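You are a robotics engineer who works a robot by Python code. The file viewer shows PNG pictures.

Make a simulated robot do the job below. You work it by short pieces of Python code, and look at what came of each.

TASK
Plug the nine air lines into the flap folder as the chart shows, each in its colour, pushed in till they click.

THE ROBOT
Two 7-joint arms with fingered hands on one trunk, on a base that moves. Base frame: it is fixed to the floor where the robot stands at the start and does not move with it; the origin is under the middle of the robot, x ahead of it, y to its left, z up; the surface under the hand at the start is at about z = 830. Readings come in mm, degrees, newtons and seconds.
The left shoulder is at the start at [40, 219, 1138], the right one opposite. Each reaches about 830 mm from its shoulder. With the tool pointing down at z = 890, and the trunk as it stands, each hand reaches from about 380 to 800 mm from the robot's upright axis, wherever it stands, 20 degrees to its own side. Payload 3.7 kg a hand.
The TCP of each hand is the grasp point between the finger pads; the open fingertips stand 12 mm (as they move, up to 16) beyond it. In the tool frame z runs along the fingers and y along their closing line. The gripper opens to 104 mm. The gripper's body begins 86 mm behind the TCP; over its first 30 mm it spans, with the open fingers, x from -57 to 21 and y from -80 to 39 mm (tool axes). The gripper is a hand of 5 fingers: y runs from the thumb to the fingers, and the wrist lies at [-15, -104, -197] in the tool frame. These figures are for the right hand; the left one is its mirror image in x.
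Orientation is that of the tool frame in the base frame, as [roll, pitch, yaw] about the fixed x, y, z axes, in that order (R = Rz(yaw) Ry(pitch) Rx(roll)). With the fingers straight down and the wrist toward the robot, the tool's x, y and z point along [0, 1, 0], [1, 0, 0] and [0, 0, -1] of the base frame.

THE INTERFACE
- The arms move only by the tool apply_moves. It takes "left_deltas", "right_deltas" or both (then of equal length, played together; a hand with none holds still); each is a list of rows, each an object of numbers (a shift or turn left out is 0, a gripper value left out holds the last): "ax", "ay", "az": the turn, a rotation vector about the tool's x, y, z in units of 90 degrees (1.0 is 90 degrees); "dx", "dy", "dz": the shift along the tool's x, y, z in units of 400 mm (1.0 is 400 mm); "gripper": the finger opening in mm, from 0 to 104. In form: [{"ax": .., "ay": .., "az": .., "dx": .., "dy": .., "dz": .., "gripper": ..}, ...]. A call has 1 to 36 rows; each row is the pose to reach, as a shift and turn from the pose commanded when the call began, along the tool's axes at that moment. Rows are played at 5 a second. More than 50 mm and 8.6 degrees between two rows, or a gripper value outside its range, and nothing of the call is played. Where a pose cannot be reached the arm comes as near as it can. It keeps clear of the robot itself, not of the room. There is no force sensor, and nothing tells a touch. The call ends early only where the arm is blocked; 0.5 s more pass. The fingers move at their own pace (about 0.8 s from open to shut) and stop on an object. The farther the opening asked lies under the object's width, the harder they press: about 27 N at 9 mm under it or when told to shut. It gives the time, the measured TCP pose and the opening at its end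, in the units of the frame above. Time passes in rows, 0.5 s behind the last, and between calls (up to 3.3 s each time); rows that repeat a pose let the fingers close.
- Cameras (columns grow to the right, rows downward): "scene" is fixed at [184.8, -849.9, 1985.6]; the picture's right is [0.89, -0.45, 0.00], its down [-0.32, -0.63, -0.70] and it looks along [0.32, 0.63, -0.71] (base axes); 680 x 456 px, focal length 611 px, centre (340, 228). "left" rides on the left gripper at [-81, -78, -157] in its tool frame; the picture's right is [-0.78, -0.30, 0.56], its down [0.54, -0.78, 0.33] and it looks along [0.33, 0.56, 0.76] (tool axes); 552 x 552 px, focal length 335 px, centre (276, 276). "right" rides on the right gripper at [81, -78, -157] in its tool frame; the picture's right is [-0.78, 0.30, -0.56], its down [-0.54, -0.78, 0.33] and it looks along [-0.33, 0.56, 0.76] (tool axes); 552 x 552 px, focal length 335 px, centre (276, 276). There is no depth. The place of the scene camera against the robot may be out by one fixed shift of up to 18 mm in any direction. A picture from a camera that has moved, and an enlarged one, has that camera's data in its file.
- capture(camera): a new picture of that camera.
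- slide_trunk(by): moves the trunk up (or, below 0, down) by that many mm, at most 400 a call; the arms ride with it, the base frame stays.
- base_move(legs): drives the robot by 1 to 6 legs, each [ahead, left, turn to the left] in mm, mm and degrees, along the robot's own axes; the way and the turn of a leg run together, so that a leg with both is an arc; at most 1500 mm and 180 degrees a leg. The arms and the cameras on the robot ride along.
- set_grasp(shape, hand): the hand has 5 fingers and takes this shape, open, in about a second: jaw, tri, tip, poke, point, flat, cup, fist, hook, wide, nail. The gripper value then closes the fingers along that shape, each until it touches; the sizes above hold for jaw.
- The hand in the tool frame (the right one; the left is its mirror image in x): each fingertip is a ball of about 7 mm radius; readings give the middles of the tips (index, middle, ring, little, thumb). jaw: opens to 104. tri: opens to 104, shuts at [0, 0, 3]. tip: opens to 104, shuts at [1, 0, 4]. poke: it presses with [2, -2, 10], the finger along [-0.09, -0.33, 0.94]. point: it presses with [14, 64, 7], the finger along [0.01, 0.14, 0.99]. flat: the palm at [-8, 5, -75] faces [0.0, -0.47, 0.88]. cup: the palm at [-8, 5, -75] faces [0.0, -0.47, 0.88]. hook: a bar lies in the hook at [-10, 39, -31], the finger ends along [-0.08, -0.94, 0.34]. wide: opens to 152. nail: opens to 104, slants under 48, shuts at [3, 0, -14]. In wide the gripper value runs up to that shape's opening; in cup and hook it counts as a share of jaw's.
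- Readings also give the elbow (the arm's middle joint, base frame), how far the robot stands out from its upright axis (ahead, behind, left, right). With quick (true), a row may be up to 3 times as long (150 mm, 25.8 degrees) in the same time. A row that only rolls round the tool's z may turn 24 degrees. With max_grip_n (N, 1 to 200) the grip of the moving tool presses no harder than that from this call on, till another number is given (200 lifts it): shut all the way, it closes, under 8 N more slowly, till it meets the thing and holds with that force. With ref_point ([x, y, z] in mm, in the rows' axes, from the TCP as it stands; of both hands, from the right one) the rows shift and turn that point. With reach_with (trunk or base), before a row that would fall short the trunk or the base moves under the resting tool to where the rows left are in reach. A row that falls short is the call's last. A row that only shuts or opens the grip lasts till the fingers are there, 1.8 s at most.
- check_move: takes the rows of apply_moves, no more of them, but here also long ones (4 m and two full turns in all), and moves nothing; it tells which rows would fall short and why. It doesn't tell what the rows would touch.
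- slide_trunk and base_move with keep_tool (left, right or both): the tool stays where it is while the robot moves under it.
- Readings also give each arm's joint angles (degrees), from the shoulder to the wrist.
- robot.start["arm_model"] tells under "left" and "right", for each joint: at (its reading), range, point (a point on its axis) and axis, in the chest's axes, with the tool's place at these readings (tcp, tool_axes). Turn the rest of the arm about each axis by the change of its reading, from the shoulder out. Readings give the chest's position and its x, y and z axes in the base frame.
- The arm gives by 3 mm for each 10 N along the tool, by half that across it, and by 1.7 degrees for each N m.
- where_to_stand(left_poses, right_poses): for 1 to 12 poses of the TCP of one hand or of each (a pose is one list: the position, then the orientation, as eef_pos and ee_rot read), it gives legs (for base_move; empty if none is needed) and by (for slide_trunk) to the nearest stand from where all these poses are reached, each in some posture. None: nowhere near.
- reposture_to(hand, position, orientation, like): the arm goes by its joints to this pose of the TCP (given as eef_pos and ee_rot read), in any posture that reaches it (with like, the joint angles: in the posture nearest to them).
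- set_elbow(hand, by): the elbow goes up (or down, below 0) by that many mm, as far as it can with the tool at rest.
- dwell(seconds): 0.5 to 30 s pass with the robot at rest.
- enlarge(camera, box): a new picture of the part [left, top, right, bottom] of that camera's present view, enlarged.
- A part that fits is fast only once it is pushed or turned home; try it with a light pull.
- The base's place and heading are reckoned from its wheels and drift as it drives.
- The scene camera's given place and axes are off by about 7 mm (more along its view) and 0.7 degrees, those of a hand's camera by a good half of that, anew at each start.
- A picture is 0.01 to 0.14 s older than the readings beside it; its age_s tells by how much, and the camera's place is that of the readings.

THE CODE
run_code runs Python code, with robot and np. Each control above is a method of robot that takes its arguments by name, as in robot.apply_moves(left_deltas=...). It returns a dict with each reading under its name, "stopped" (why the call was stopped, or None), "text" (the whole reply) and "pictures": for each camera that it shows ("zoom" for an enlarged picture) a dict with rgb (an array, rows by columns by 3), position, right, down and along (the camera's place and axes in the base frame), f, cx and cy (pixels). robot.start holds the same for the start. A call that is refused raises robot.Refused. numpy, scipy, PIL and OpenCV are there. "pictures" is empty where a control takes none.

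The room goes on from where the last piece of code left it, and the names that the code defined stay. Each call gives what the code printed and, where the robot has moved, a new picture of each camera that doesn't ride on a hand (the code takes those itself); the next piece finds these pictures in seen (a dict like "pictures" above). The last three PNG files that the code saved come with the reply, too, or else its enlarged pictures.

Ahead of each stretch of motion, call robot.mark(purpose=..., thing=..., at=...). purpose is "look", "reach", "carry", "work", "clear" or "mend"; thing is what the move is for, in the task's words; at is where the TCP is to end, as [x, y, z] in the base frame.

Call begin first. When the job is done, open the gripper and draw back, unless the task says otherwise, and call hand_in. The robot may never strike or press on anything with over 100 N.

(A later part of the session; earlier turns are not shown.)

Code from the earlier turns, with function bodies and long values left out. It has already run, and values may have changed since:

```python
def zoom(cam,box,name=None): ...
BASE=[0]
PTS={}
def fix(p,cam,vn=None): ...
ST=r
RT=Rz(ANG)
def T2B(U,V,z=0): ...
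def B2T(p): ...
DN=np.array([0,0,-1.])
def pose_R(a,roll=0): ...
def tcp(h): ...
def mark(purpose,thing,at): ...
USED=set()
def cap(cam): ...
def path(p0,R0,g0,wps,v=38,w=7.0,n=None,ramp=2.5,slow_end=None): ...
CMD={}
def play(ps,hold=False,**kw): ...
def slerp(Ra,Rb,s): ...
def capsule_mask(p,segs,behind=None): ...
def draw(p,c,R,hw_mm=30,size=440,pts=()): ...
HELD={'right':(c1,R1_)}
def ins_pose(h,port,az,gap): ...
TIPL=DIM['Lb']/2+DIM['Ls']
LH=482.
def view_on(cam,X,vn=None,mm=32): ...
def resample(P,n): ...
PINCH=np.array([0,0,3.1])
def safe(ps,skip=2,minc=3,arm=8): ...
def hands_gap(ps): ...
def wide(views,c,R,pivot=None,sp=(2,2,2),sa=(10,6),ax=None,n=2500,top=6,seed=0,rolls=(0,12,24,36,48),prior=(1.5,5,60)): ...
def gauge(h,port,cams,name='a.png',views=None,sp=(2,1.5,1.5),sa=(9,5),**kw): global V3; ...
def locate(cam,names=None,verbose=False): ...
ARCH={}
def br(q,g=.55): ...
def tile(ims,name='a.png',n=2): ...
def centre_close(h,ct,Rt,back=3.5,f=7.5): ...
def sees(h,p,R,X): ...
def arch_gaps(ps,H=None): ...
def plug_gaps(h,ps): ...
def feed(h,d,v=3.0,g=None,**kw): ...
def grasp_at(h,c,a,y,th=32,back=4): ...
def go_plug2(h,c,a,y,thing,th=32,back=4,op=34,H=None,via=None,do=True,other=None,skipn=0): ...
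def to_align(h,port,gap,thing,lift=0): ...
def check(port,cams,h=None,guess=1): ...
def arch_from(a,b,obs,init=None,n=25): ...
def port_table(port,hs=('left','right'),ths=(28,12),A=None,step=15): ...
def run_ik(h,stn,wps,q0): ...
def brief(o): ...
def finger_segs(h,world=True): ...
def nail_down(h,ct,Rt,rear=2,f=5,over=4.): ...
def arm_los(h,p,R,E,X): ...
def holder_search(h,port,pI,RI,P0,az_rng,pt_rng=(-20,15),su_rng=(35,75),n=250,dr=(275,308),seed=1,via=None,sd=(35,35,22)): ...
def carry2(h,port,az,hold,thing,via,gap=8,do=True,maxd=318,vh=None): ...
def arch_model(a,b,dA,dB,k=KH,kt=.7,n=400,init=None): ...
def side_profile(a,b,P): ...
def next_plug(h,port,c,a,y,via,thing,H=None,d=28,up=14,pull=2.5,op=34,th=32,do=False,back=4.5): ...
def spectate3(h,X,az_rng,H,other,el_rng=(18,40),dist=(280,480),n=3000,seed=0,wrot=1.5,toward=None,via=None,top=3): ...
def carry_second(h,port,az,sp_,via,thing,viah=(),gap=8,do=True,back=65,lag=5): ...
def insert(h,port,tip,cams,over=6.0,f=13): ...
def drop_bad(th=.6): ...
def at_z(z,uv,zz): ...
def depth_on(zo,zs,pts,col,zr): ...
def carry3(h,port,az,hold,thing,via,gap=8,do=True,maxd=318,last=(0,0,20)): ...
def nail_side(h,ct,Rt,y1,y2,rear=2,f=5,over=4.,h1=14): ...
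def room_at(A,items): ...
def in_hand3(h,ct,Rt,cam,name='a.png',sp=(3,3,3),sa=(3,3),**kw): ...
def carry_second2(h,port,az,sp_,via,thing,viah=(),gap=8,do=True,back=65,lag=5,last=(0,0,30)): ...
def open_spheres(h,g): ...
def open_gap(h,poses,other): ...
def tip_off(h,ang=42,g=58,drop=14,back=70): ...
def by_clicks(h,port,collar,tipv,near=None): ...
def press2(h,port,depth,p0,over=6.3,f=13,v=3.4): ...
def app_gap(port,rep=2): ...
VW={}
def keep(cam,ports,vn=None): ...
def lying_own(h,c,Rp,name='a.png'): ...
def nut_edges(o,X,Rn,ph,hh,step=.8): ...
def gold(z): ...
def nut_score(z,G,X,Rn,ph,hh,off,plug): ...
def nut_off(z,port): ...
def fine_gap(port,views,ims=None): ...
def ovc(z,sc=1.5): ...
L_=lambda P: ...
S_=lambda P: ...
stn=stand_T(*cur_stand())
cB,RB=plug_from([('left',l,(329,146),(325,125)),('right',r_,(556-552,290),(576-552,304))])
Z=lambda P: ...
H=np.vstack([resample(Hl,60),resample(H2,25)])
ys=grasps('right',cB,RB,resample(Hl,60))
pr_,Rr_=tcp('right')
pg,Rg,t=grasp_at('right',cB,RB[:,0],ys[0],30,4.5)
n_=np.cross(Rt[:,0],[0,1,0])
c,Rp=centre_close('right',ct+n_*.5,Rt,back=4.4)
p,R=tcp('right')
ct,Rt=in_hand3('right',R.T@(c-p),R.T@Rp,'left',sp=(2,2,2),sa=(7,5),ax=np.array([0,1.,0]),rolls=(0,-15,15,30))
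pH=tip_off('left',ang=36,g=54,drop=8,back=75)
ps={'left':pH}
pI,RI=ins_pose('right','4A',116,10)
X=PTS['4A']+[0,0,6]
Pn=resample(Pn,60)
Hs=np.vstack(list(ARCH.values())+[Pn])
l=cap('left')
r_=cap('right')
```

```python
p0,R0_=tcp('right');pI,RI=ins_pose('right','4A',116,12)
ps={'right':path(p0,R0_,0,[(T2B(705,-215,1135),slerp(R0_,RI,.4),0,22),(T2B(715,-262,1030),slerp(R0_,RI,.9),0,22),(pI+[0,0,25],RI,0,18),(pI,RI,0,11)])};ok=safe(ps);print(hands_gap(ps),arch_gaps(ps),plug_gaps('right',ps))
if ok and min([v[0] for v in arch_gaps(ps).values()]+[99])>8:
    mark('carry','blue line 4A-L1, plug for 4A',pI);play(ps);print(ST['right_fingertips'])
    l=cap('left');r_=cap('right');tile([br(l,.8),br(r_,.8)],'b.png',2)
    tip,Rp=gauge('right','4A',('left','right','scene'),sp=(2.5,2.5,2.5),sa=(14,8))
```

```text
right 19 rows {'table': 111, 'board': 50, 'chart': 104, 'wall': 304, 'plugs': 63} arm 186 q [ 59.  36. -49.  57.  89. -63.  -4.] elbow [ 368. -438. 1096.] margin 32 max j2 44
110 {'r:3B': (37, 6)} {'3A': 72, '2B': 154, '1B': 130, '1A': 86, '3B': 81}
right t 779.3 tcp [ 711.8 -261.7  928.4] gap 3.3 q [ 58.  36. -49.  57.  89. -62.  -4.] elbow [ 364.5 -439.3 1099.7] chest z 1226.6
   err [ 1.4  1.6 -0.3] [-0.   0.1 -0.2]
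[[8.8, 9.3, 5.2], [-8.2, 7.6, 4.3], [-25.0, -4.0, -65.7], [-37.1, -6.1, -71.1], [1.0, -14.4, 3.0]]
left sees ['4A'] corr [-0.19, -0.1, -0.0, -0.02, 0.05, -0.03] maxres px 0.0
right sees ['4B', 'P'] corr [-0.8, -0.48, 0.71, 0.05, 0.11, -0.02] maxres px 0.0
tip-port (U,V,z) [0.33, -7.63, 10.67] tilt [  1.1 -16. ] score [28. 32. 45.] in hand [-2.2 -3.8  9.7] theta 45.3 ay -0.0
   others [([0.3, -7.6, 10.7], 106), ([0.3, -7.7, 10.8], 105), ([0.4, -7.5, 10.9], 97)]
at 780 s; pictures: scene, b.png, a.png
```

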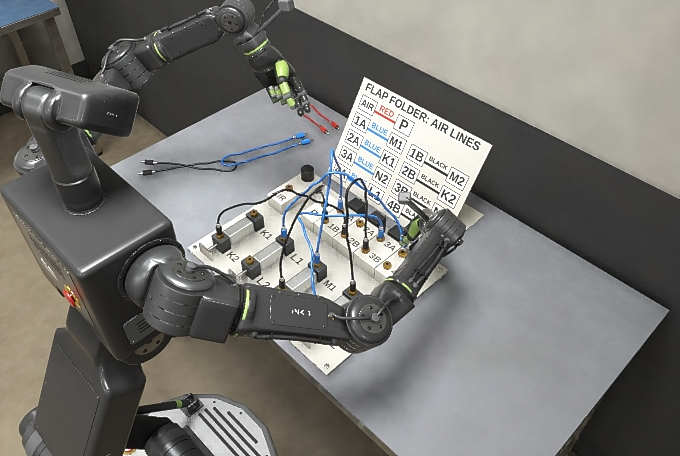

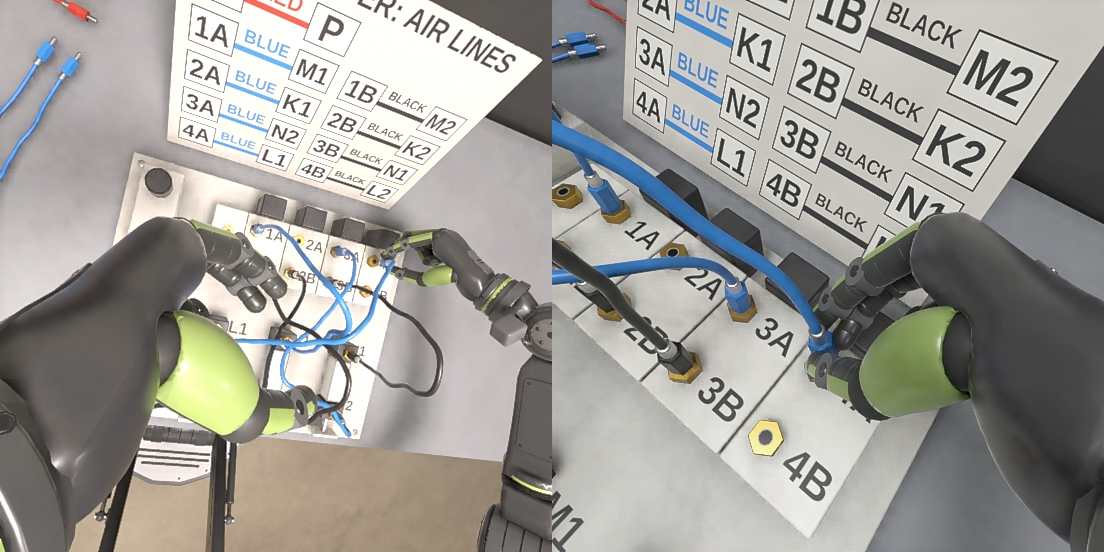

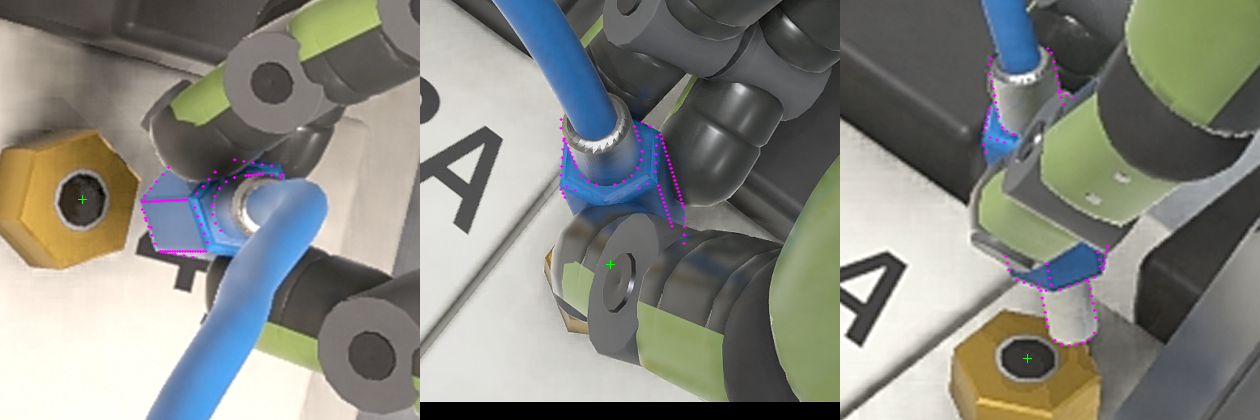

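```python
to_align('right','4A',3.5,'blue line 4A-L1, plug into 4A')
tip,Rp=gauge('right','4A',('left','right','scene'),sp=(2,2,2),sa=(8,4))
```

```text
right 4 rows {'table': 86, 'board': 35, 'chart': 93, 'wall': 302, 'plugs': 64} arm 171 q [ 56.  32. -40.  42. 103. -66. -19.] elbow [ 372. -420. 1082.] margin 39 max j2 35
277 {}
right t 781.2 tcp [ 712.4 -264.2  921.4] gap 3.3 q [ 55.  32. -39.  42. 103. -67. -19.] elbow [ 370.9 -417.5 1078.9] chest z 1226.6
   err [ 0.2 -0.1 -0.1] [ 0.  -0.1  0.2]
right sees ['4B', 'P'] corr [0.35, 0.94, 0.28, 0.11, -0.03, 0.03] maxres px 0.0
tip-port (U,V,z) [1.02, 0.66, 3.49] tilt [ 0.4 -0.1] score [45. 39. 45.] in hand [-1.8 -2.9 10.1] theta 45.6 ay 0.2
   others [([1.1, 0.7, 3.6], 127), ([1.0, 1.7, 3.5], 123), ([1.0, 3.1, 3.5], 116)]
at 781 s; pictures: scene, a.png
```

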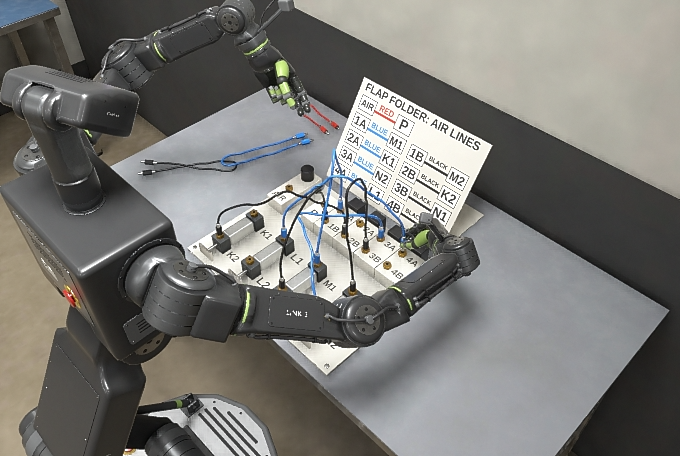

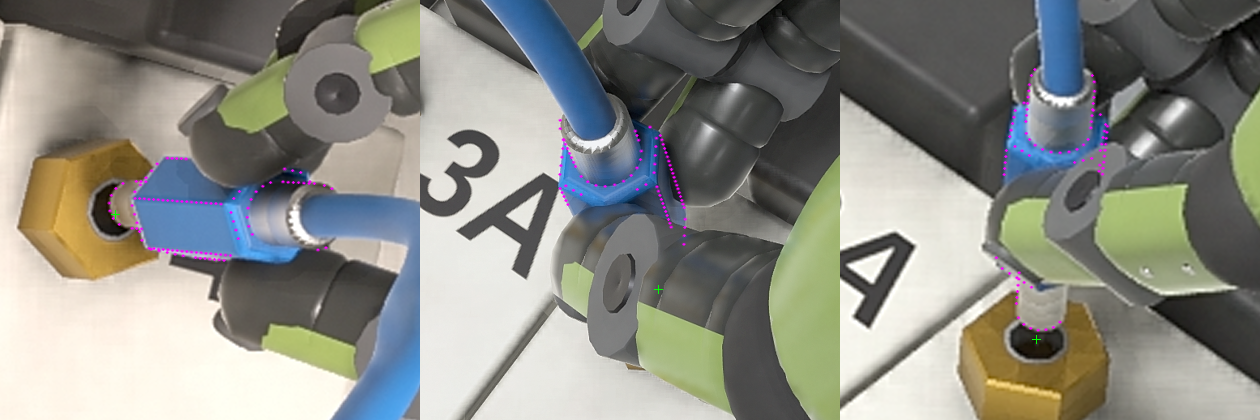

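```python
mark('work','blue line 4A-L1, plug into 4A',CMD['right'][0]-[0,0,18])
insert('right','4A',tip,('left','right','scene'))
```

```text
tcp [ 709.8 -265.   914.2] lag [-1.3 -0.2  3.2] tips [8.8, 9.3, 5.2] [-8.2, 7.6, 4.3] [2.3, -13.1, 2.4]
tip-port (U,V,z) [-0.22, 0.99, -4.77] tilt [-0.2  1.6] score [47. 30. 25.] in hand [-2.7 -1.3 10.6] theta 43.9 ay -0.1
   others [([-0.1, 0.8, -4.6], 101), ([-0.2, 1.4, -4.0], 99), ([-0.2, 1.0, -4.3], 95)]
tcp [ 711. -264.  904.] lag [ 1.2 -1.4  8.2] tips [9.4, 9.3, 5.7] [-9.1, 7.0, 5.2] [1.3, -12.3, 3.3]
4A gap 1.42 tilt [-1.  -1.6] score [31. 35. 38.] [np.float64(1.6), np.float64(0.6)]
at 784 s; pictures: scene, b.png, a.png
```

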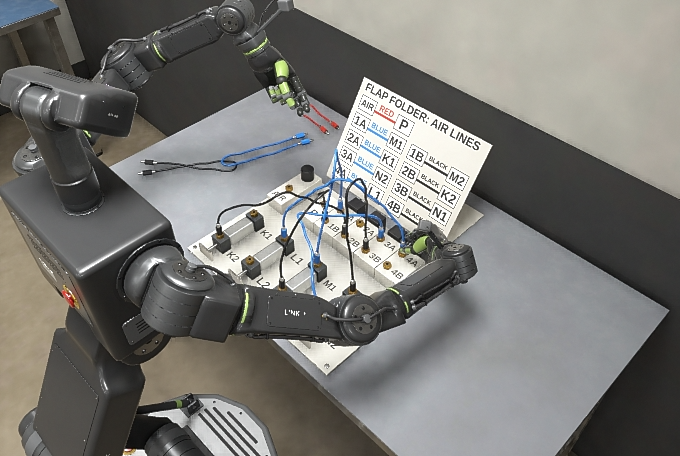

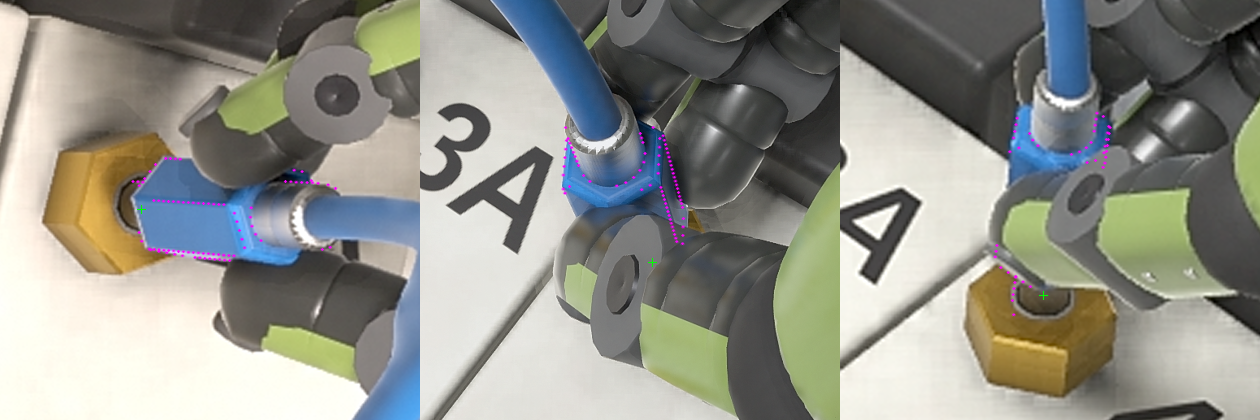

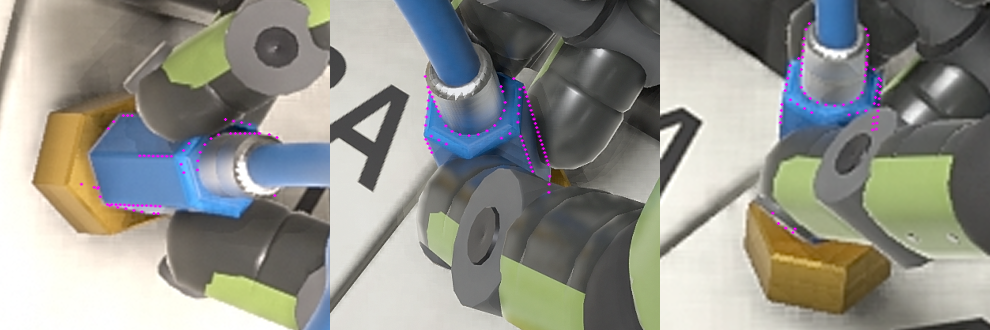

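```python
X=PTS['4A']+[0,0,13];vs=[view_on('left',X,locate('left')),view_on('scene',X),view_on('right',X,locate('right'))]
for z in vs: z['mask']=capsule_mask(z,finger_segs('right'),X)|capsule_mask(z,[(PTS['4A']-[0,0,4.5],PTS['4A']-[0,0,14],4)]);z['slack']=.5
fs=wide(vs,X+[0,0,.5],pose_R(DN),pivot=PTS['4A']-[0,0,5],sp=(1.5,.5,.5),sa=(2,2),n=2400,top=6,rolls=(0,8,16,24,32,40,48,56),prior=(1.5,2,60))
print([(B2T(f[0]+f[1][:,0]*13-PTS['4A']).round(1).tolist(),np.degrees(B2T(f[1][:,0]*100)[:2]/100).round(1).tolist(),round(sum(f[2]))) for f in fs]);f=fs[0]
tile([draw(z,f[0]+o,f[1],24,size=450) for z,o in zip(vs,f[3])],'a.png',3)
```

```text
[([-0.5, 0.2, 1.7], [-1.2, -1.4], 92), ([-0.5, 0.3, 1.6], [-1.3, -1.1], 92), ([-0.4, 0.0, 1.5], [-1.3, -1.8], 92), ([0.0, 0.2, 1.7], [-0.2, -1.4], 86), ([-0.4, -0.3, 0.9], [-2.1, -3.3], 75), ([0.3, 0.1, 0.9], [-0.1, -2.2], 67)]
at 784 s; pictures: a.png
```

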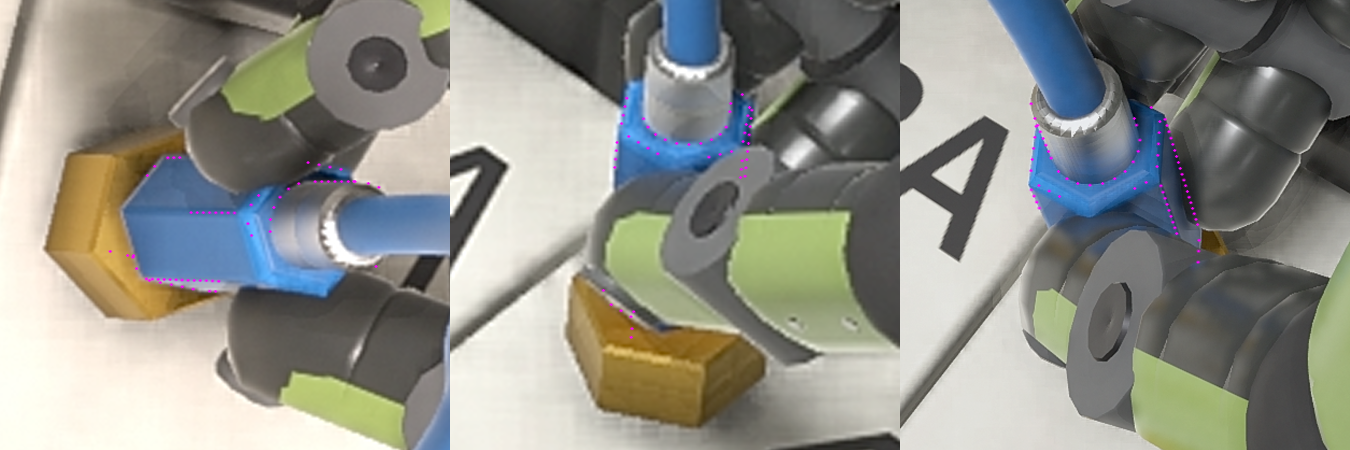

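```python
feed('right',T2B(-1.4,-1.7,-.5),v=3);check('4A',('left','right','scene'),'right',guess=.5)
```

```text
tcp [ 711.4 -265.6  903.5] lag [ 3.  -1.3  8.2] rot [ 0.4 -0.6 -0.1] tips [8.6, 8.9, 5.3] [-6.8, 6.2, 4.8] [1.3, -12.3, 3.3]
4A gap 0.63 tilt [-0.1  0.3] score [37. 28. 29.] [np.float64(0.6), np.float64(-0.7)]
at 785 s; pictures: scene, a.png
```

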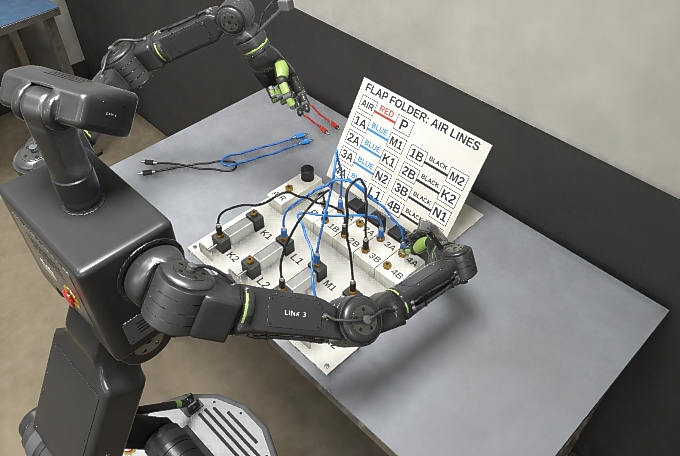

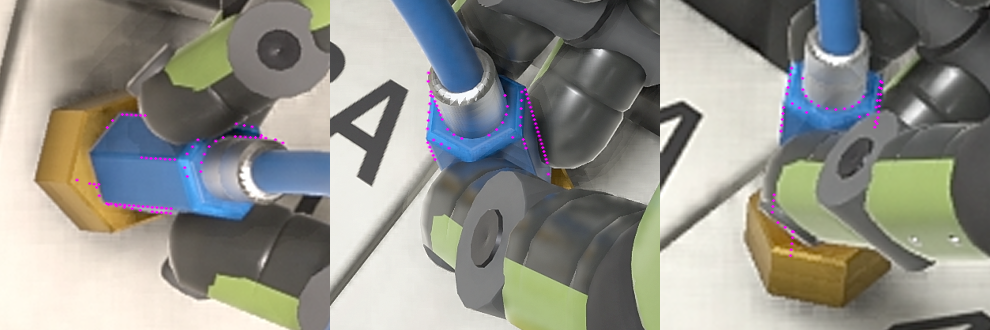

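```python
feed('right',T2B(1.7,.9,-.3),v=3)
X=PTS['4A']+[0,0,13];vs=[view_on('left',X,locate('left')),view_on('scene',X),view_on('right',X,locate('right'))]
for z in vs: z['mask']=capsule_mask(z,finger_segs('right'),X)|capsule_mask(z,[(PTS['4A']-[0,0,4.5],PTS['4A']-[0,0,14],4)]);z['slack']=.5
fs=wide(vs,X+[0,0,.5],pose_R(DN),pivot=PTS['4A']-[0,0,5],sp=(1.5,.5,.5),sa=(2,2),n=2400,top=6,rolls=(0,8,16,24,32,40,48,56),prior=(1.5,2,60))
print([(B2T(f[0]+f[1][:,0]*13-PTS['4A']).round(1).tolist(),np.degrees(B2T(f[1][:,0]*100)[:2]/100).round(1).tolist(),round(sum(f[2]))) for f in fs]);f=fs[0]
tile([draw(z,f[0]+o,f[1],24,size=450) for z,o in zip(vs,f[3])],'a.png',3)
```

```text
tcp [ 711.9 -265.4  903.1] lag [ 1.8 -2.   8.1] rot [ 0.5 -0.6  0.1] tips [8.6, 8.9, 5.3] [-6.8, 6.2, 4.8] [1.3, -12.3, 3.3]
[([-0.7, 0.6, 0.3], [-1.0, 1.1], 108), ([-0.6, 0.4, 0.2], [-1.0, 0.6], 102), ([-0.7, 0.5, 0.4], [-1.0, 1.0], 101), ([-0.6, 0.2, 0.1], [-1.0, 0.1], 100), ([-0.7, -0.1, -0.3], [-2.2, -1.3], 98), ([-0.1, 1.0, 0.5], [0.3, 1.8], 74)]
at 785 s; pictures: scene, a.png
```

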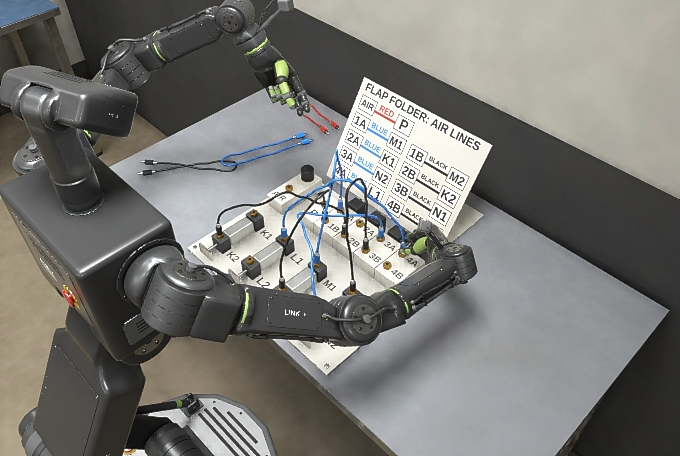

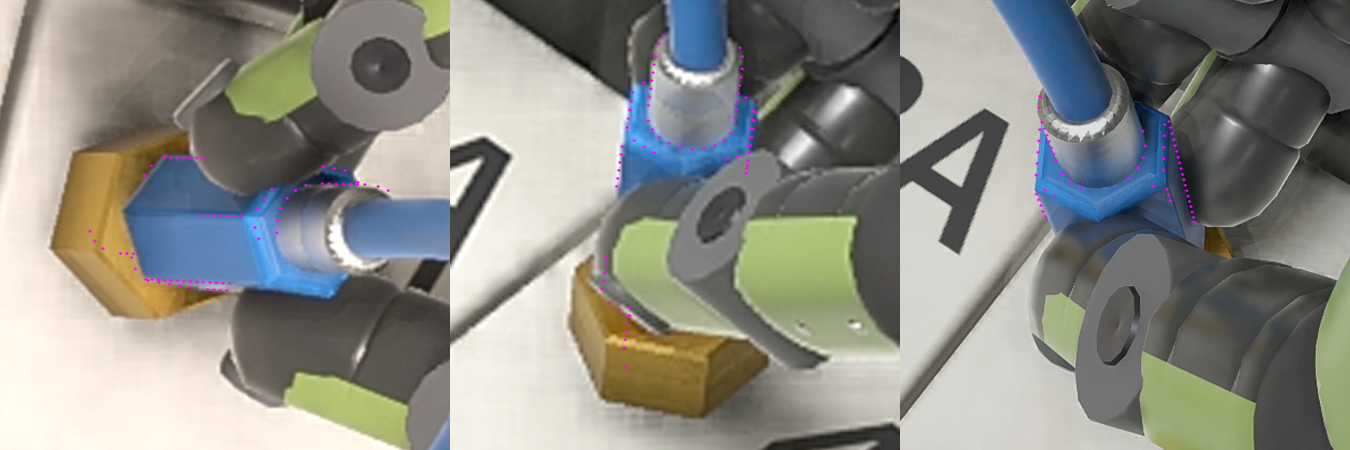

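```python
USED.add('4A');vnr=locate('right');VW['3B'].append(view_on('right',PTS['3B']+[0,0,13],vnr));ims=[]
fine_gap('3B',[VW['3B'][i] for i in (0,1,2,4)],ims);vv=[view_on('right',PTS['3A']+[0,0,13],vnr),view_on('scene',PTS['3A']+[0,0,13]),VW['3B'][2]];fine_gap('3A',vv,ims);tile(ims,'b.png',4)
vn=locate('left');zl=fix(dict(zoom('left',[200,200,470,470]),base=BASE[0]),'left',vn);zz=fix(dict(zoom('scene',[200,135,420,345]),base=BASE[0]),'scene');rf=fix(cap('right'),'right',vnr)
tile([ovc(zl,1.35),ovc(zz,1.25),ovc(rf,1)],'a.png',2)
```

```text
3B front [[0.18, 0.14, 0.26], [0.27, 0.34, 0.25], [0.2, 0.09, 0.29]] tilt [-0.9 -1.4] [82. 44. 62. 88.]
3A front [[-0.05, -0.33, 0.52], [-0.02, -0.33, 0.51], [-0.02, -0.36, 0.52]] tilt [ 0.7 -0.5] [81. 81. 68.]
at 785 s; pictures: b.png, a.png
```

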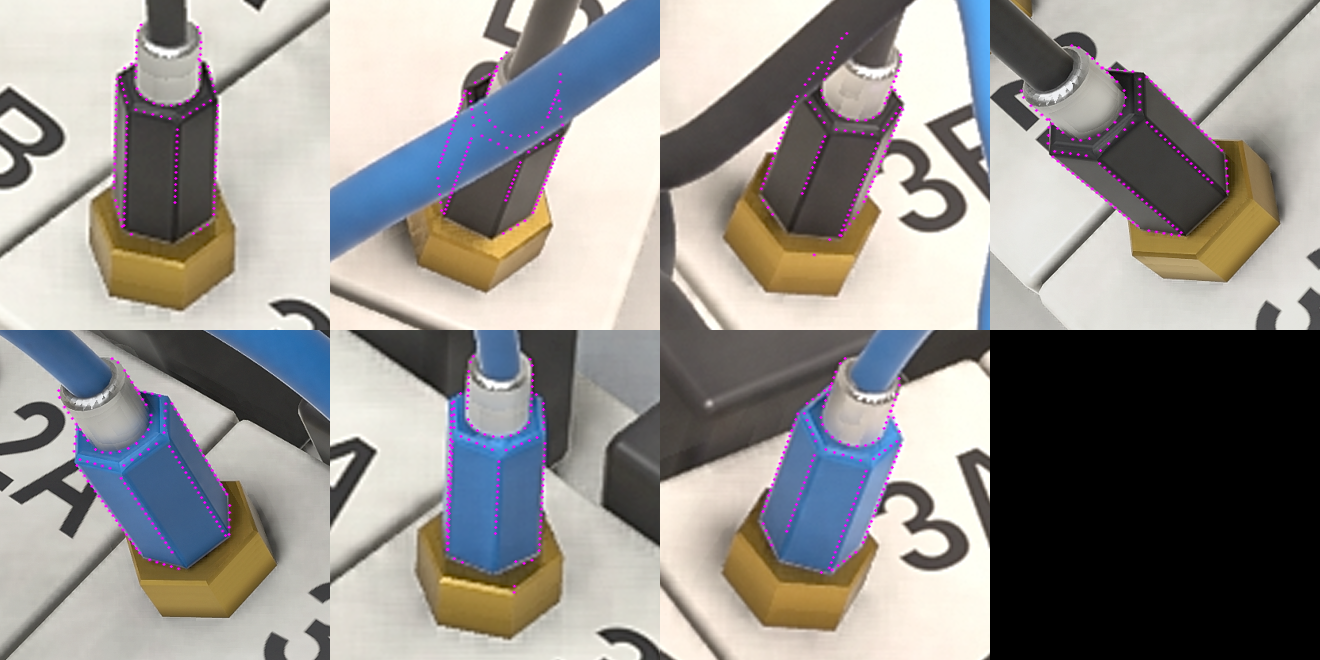

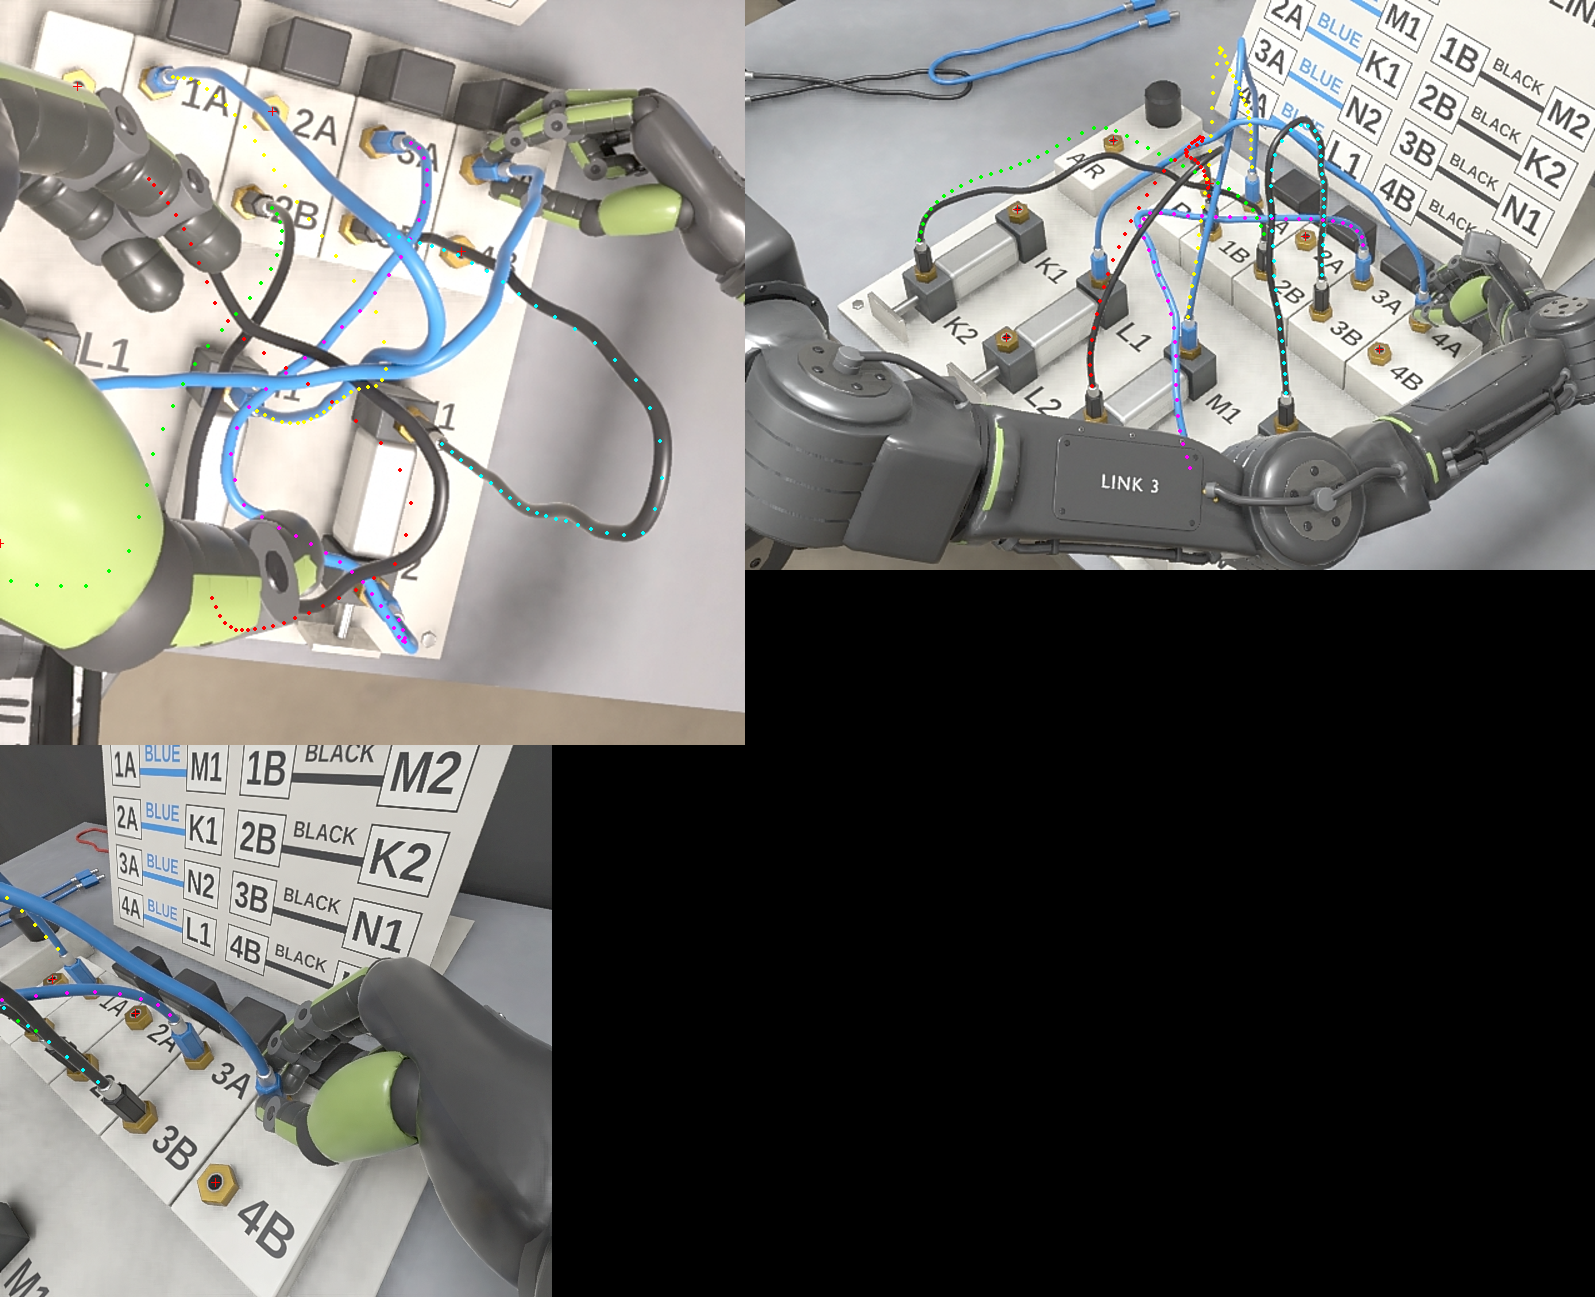

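```python
Pn0=np.array([T2B(*a) for a in [(535,-16,918),(540,-25,1010),(560,-60,1070),(600,-115,1100),(650,-180,1070),(695,-245,990),(704,-257,918)]])
ARCH['4A']=arch_from('L1','4A',[(zl,L_([(100,384),(200,381),(300,381),(380,374),(440,360),(480,322),(497,270),(510,235),(535,205),(538,178)])),(zz,S_([(1099,245),(1105,215),(1130,185),(1170,162),(1210,138),(1235,123),(1265,125),(1310,148),(1350,180),(1395,225),(1420,265),(1423,290)])),(rf,[(0,145),(80,185),(160,240),(220,275),(260,322)])],init=[Pn0])
ARCH['1A']=arch_from('M1','1A',[(zl,L_([(178,75),(215,78),(260,115),(310,165),(370,215),(420,260),(438,310),(430,350),(400,360),(370,365),(345,395),(300,420),(265,415)])),(zz,S_([(1190,315),(1202,240),(1218,160),(1234,80),(1242,42),(1246,80),(1252,130),(1252,165)]))],init=[ARCH['1A']])
ARCH['1B']=arch_from('M2','1B',[(zl,L_([(215,275),(245,325),(300,345),(360,375),(410,420),(440,470),(435,520),(405,560),(360,580),(320,603)])),(zz,S_([(1093,385),(1092,330),(1110,270),(1145,215),(1185,170),(1215,152)]))],init=[ARCH['1B']])
ARCH['2B']=arch_from('K2','2B',[(zl,L_([(275,208),(290,235),(278,290),(250,325),(222,375),(200,440),(190,510)])),(zz,S_([(921,235),(935,208),(980,195),(1040,185),(1080,165),(1110,156),(1150,168),(1200,185),(1240,200),(1260,222)]))],init=[ARCH['2B']])
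tile([ovc(zl,1.35),ovc(zz,1.25)],'a.png',2)
port_table('2A',ths=(44,28,12),step=15);port_table('K1',hs=('left',),ths=(30,));port_table('L2',ths=(30,));port_table('4B',hs=('right',),ths=(44,28,12))
```

```text
L1 4A cost [27] [[544, -24, 957], [556, -41, 992], [569, -64, 1023], [581, -90, 1051], [595, -114, 1080], [615, -142, 1098], [640, -165, 1076], [661, -185, 1049], [678, -210, 1022], [691, -233, 991], [702, -251, 957]]
M1 1A cost [45] [[545, -138, 959], [559, -135, 998], [576, -129, 1035], [595, -122, 1071], [610, -117, 1109], [635, -106, 1137], [657, -87, 1110], [673, -72, 1075], [689, -60, 1039], [701, -50, 1000], [706, -46, 960]]
M2 1B cost [37] [[434, -132, 958], [449, -128, 996], [470, -128, 1030], [496, -132, 1061], [524, -140, 1089], [559, -148, 1103], [588, -130, 1083], [596, -105, 1052], [602, -81, 1021], [621, -65, 989], [641, -52, 956]]
K2 2B cost [37] [[433, 88, 955], [439, 62, 985], [447, 32, 1010], [458, 0, 1031], [470, -33, 1051], [497, -55, 1070], [534, -65, 1061], [563, -73, 1035], [591, -88, 1011], [618, -106, 988], [641, -116, 957]]
2A left 44 -210:10!-22 -195:12!-14 -180:20!4 -165:13!8 -150:0!6 -135:-9!5 -120:-14!7 -105:-8!6 -90:-23!-8 -75:-14!-9 -60:-33!-1 -45:-45!-8 -30:-40!0 -15:-27!2 0:-40!-6 15:-14!-2
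2A left 28 -210:16 -195:12 -180:15 -165:8 -150:-4 -135:-15 -120:-23 -105:-22!6 -90:-16!-6 -75:-18!-8 -60:-37!-1 -45:-33!7 -30:-34!5 -15:-20!4 0:-24!-5 15:-40!0
2A left 12 -210:22 -195:16 -180:8 -165:-2 -150:-16 -135:-27 -120:-26 -105:-17!12 -90:-18!6 -75:-38!7 -60:-54!10 -45:-47 -30:-34 -15:-60!8 0:-36!1 15:-31!5
2A right 44 -15:-32!-2 0:-21!-6 15:-42!2 30:-51!0 45:-30!-8 60:-22!-1 75:-36!-9 90:-13!-8 105:-29!7 120:-27!7 135:-2!5 150:3!6 165:17!8 180:18!4 195:10!-14 210:11!-22
2A right 28 -15:-6!0 0:-17!-5 15:-35!4 30:-37!5 45:-33!7 60:-33!-1 75:-24!-7 90:-40!-6 105:-35!7 120:-32 135:-7 150:4 165:12 180:14 195:13 210:15
2A right 12 -15:-28!4 0:-19!1 15:-7!9 30:-7 45:-33 60:-52!10 75:-52!7 90:-36!7 105:-56!12 120:-42 135:-20 150:-17 165:-14 180:-2 195:19 210:20
K1 left 30 -210:63 -195:62 -180:63 -165:69 -150:78 -135:86 -120:78 -105:67 -90:55 -75:45 -60:34 -45:17 -30:-2 -15:-19 0:-32 15:-44
L2 left 30 -210:3 -195:20 -180:16 -165:4 -150:-6 -135:-23 -120:-27 -105:-8 -90:-3 -75:5 -60:21 -45:21 -30:26 -15:33 0:42 15:39
L2 right 30 -15:25 0:41 15:55 30:60 45:50 60:30 75:18 90:21 105:13 120:-6 135:-29 150:-28 165:-52 180:-31 195:-43 210:-26
4B right 44 -15:-39!4 0:-37 15:-23 30:-30 45:-13 60:11 75:18 90:8!8 105:-3!2 120:-6!0 135:-1!-5 150:-11!-15 165:-10!-2 180:-2!-6 195:-2!2 210:1!0
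4B right 28 -15:-47 0:-33 15:-17 30:-31 45:-13 60:-7 75:-3!11 90:0!7 105:-5!6 120:2!1 135:-4!-3 150:-10!-11 165:-1!0 180:-10!-5 195:-18!4 210:-16!5
4B right 12 -15:-60 0:-41 15:-35 30:-43 45:-49 60:-26 75:0!8 90:-11!7 105:-16!9 120:0!6 135:-1!2 150:-4!2 165:0!4 180:-6!1 195:-11!9 210:-15
at 785 s; pictures: a.png
```

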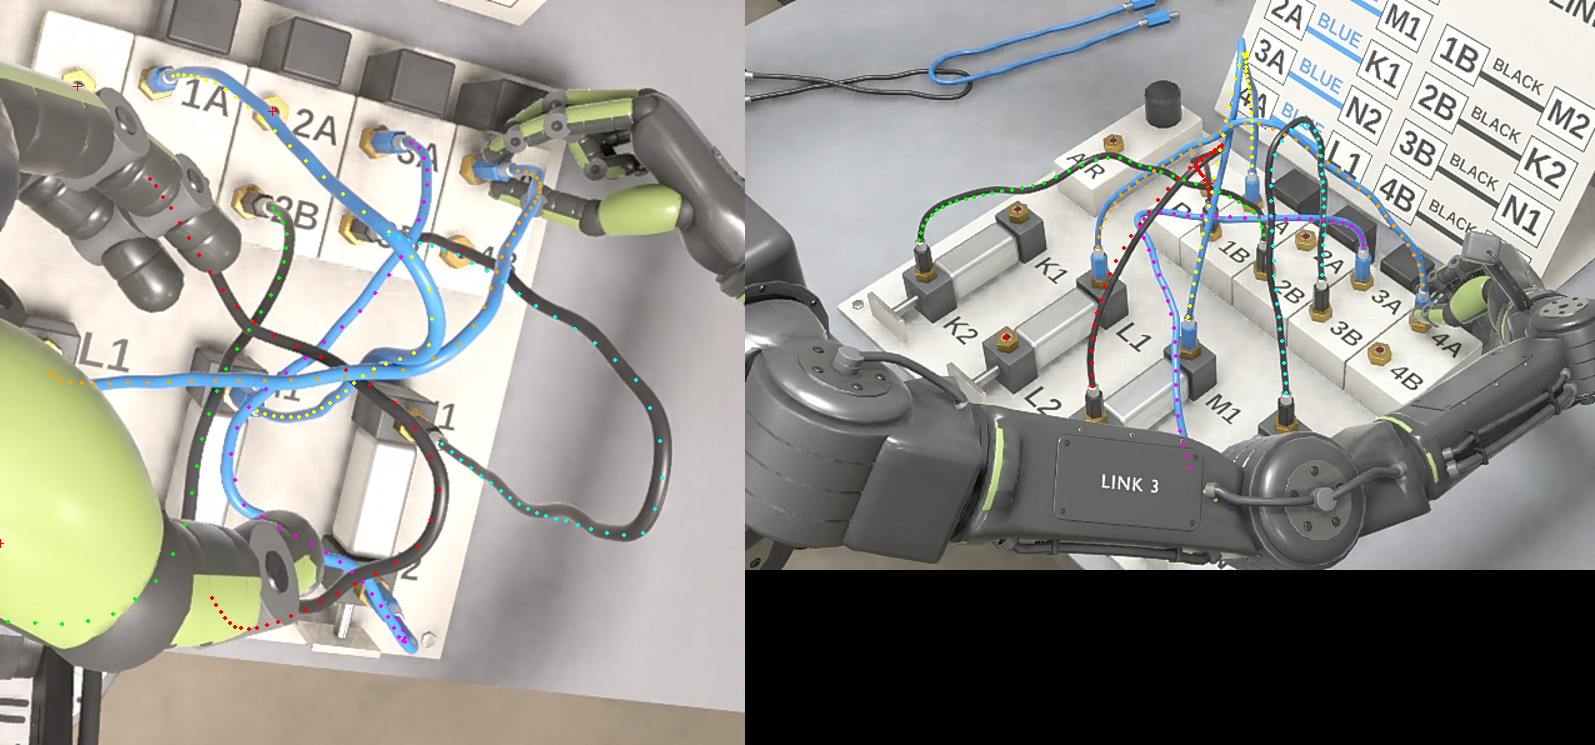

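```python
import inspect
ims=[cap('scene')['rgb'],cap('left')['rgb'],cap('right')['rgb']]
from PIL import Image
Image.fromarray(ims[0]).save('s.png');Image.fromarray(np.hstack(ims[1:])).save('a.png')
```

```text
at 785 s; pictures: s.png, a.png
```

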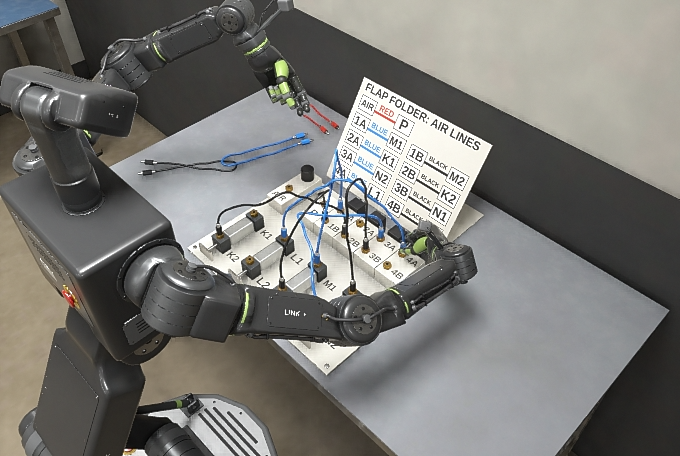

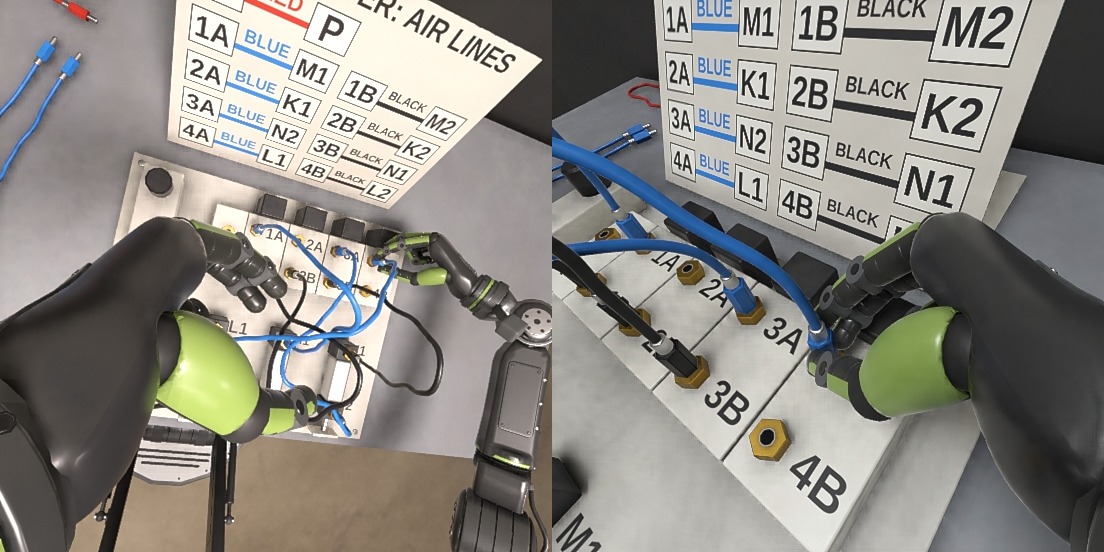

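```python
for p_ in ('K1','2A','AIR','P'): port_table(p_,ths=(40,28,12))
port_table('4B',hs=('right',),ths=(44,28,12));port_table('L2',ths=(28,12))
for k,A in ARCH.items(): print(k,(A[::8]@RT).round().astype(int).tolist())
print(LH,TIPL,PINCH)
```

```text
K1 left 40 -210:62 -195:60 -180:64 -165:72 -150:83 -135:89 -120:80 -105:72 -90:58 -75:45 -60:34 -45:18 -30:-3 -15:-22 0:-36!11 15:-28!6
K1 left 28 -210:64 -195:63 -180:63 -165:68 -150:77 -135:86 -120:77 -105:66 -90:54 -75:44 -60:34 -45:16 -30:-1 -15:-18 0:-28 15:-44
K1 left 12 -210:67 -195:67 -180:63 -165:64 -150:69 -135:78 -120:68 -105:57 -90:45 -75:35 -60:28 -45:16 -30:6 -15:-3 0:-12 15:-14
K1 right 40 -15:4!5 0:5!12 15:2 30:-14 45:-19 60:-34 75:-29 90:-30 105:-42 120:-41 135:-57 150:-31 165:-17 180:-5 195:31 210:75
K1 right 28 -15:12 0:9 15:20 30:7 45:-1 60:-17 75:-28 90:-23 105:-46 120:-51 135:-43 150:-18 165:7 180:9 195:31 210:64
K1 right 12 -15:28 0:25 15:29 30:38 45:29 60:19 75:8 90:2 105:-1 120:-11 135:-15 150:-9 165:3 180:27 195:36 210:43
2A left 40 -210:11!-10 -195:11!-1 -180:19 -165:12!12 -150:0!8 -135:-12!8 -120:-14!12 -105:-12!6 -90:-26!-8 -75:-12!-9 -60:-43!-1 -45:-38!-3 -30:-38!2 -15:-30!2 0:-36!-5 15:-22!-2
2A left 28 -210:16 -195:12 -180:15 -165:8 -150:-4 -135:-15 -120:-23 -105:-22!6 -90:-16!-6 -75:-18!-8 -60:-37!-1 -45:-33!7 -30:-34!5 -15:-20!4 0:-24!-5 15:-40!0
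2A left 12 -210:22 -195:16 -180:8 -165:-2 -150:-16 -135:-27 -120:-26 -105:-17!12 -90:-18!6 -75:-38!7 -60:-54!10 -45:-47 -30:-34 -15:-60!8 0:-36!1 15:-31!5
2A right 40 -15:-29!-2 0:-26!-5 15:-48!3 30:-39!2 45:-33!-2 60:-22!-1 75:-35!-9 90:-21!-8 105:-31!7 120:-28!12 135:-1!8 150:3!8 165:16!12 180:17 195:10!-1 210:13!-10
2A right 28 -15:-6!0 0:-17!-5 15:-35!4 30:-37!5 45:-33!7 60:-33!-1 75:-24!-7 90:-40!-6 105:-35!7 120:-32 135:-7 150:4 165:12 180:14 195:13 210:15
2A right 12 -15:-28!4 0:-19!1 15:-7!9 30:-7 45:-33 60:-52!10 75:-52!7 90:-36!7 105:-56!12 120:-42 135:-20 150:-17 165:-14 180:-2 195:19 210:20
AIR left 40 -210:84!8 -195:98!-7 -180:101!-8 -165:105!-8 -150:112!-8 -135:123!-5 -120:134!1 -105:144!11 -90:146 -75:122 -60:82 -45:45 -30:17 -15:1 0:4 15:-21
AIR left 28 -210:87!9 -195:100!0 -180:102!0 -165:104!0 -150:109!4 -135:117!4 -120:127!7 -105:139 -90:146 -75:117 -60:85 -45:58 -30:39 -15:31 0:13 15:5
AIR left 12 -210:95 -195:102 -180:100 -165:103 -150:104 -135:109 -120:118 -105:125 -90:110 -75:98 -60:84 -45:66 -30:56 -15:45 0:36 15:13
AIR right 40 -15:105 0:99 15:77 30:41 45:14 60:0 75:5 90:-24 105:-26!11 120:-29!2 135:-59!-5 150:-17!-8 165:24!-8 180:64!-8 195:91!-8 210:113!7
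AIR right 28 -15:103 0:100 15:93 30:81 45:56 60:38 75:31 90:11 105:4 120:-7!7 135:-32!4 150:-20!4 165:12!0 180:47!0 195:74!0 210:86!8
AIR right 12 -15:101 0:101 15:103 30:99 45:89 60:85 75:76 90:63 105:46 120:42 135:17 150:3 165:8 180:27 195:52 210:56
P left 40 -210:-12!-12 -195:-3!-7 -180:-12!-2 -165:0!0 -150:9!5 -135:17 -120:26 -105:33 -90:36 -75:36 -60:27 -45:3 -30:-17!10 -15:-50!4 0:-33!3 15:-54!5
P left 28 -210:-6!-6 -195:-5!-6 -180:-6!0 -165:-8!-1 -150:3!2 -135:14!10 -120:22 -105:30 -90:36 -75:33 -60:24 -45:2 -30:-32!10 -15:-39!10 0:-62!11 15:-43!3
P left 12 -210:-8!0 -195:-2!0 -180:1!1 -165:-6!-1 -150:-7!0 -135:4!5 -120:15 -105:25 -90:29 -75:13 -60:-6 -45:-12!12 -30:-17!11 -15:-32 0:-33!6 15:-31!0
P right 40 -15:5!5 0:3!0 15:-6!-12 30:-9!-4 45:-23!-7 60:-51!-12 75:-36!-7 90:-49!-4 105:-33!-14 120:-48!-3 135:-15!7 150:-2!5 165:-5!-2 180:0!-3 195:5!1 210:14!1
P right 28 -15:9!6 0:3!0 15:-5!-8 30:-10!-2 45:-5!-9 60:-35!-8 75:-38!-8 90:-62!-3 105:-38!-11 120:-39!-3 135:-14!7 150:-17!8 165:-19!1 180:-5!-2 195:3!0 210:10!7
P right 12 -15:8!9 0:-2!2 15:-10!-1 30:-4!1 45:-5!0 60:-4!0 75:-9!0 90:-13!3 105:-28!0 120:-34!4 135:-34!11 150:-25 165:-19!6 180:-14!0 195:-11!-1 210:3!3
4B right 44 -15:-39!4 0:-37 15:-23 30:-30 45:-13 60:11 75:18 90:8!8 105:-3!2 120:-6!0 135:-1!-5 150:-11!-15 165:-10!-2 180:-2!-6 195:-2!2 210:1!0
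4B right 28 -15:-47 0:-33 15:-17 30:-31 45:-13 60:-7 75:-3!11 90:0!7 105:-5!6 120:2!1 135:-4!-3 150:-10!-11 165:-1!0 180:-10!-5 195:-18!4 210:-16!5
4B right 12 -15:-60 0:-41 15:-35 30:-43 45:-49 60:-26 75:0!8 90:-11!7 105:-16!9 120:0!6 135:-1!2 150:-4!2 165:0!4 180:-6!1 195:-11!9 210:-15
L2 left 28 -210:8 -195:21 -180:13 -165:2 -150:-10 -135:-26 -120:-25 -105:-6 -90:-3 -75:5 -60:20 -45:21 -30:25 -15:32 0:40 15:36
L2 left 12 -210:-3 -195:-9 -180:-17 -165:-26 -150:-32 -135:-19 -120:-6 -105:0 -90:3 -75:4 -60:16 -45:25 -30:23 -15:22 0:14 15:2
L2 right 28 -15:23 0:38 15:52 30:60 45:50 60:31 75:19 90:22 105:16 120:-2 135:-24 150:-27 165:-55 180:-36 195:-37 210:-29
L2 right 12 -15:5 0:16 15:28 30:40 45:49 60:40 75:33 90:35 105:37 120:32 135:15 150:2 165:-14 180:-31 195:-28 210:-36
3A [[427, -256, 919], [435, -236, 960], [463, -204, 983], [489, -167, 1000], [508, -125, 1015], [538, -94, 1014], [576, -116, 1000], [612, -148, 995], [652, -172, 982], [690, -186, 957]]
2B [[428, 104, 919], [434, 83, 962], [442, 49, 996], [454, 11, 1024], [468, -29, 1048], [500, -56, 1070], [542, -67, 1053], [577, -79, 1022], [611, -102, 995], [640, -115, 959]]
1B [[427, -136, 919], [437, -131, 966], [457, -128, 1011], [486, -130, 1050], [520, -139, 1085], [562, -147, 1102], [591, -123, 1074], [598, -93, 1037], [616, -69, 998], [639, -53, 958]]
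1A [[537, -137, 919], [548, -137, 967], [566, -132, 1014], [588, -124, 1058], [608, -118, 1104], [637, -105, 1135], [662, -83, 1100], [681, -65, 1057], [698, -53, 1011], [706, -46, 962]]
3B [[537, -257, 919], [535, -253, 969], [537, -244, 1019], [547, -229, 1066], [559, -215, 1114], [591, -205, 1145], [625, -202, 1112], [636, -197, 1063], [648, -191, 1014], [651, -188, 963]]
4A [[538, -17, 919], [547, -27, 965], [561, -50, 1006], [577, -81, 1041], [593, -111, 1076], [617, -144, 1097], [647, -170, 1069], [670, -197, 1035], [688, -227, 1000], [701, -250, 960]]
482.0 27.0 [0.  0.  3.1]
at 785 s; pictures: none, as the robot has not moved
```

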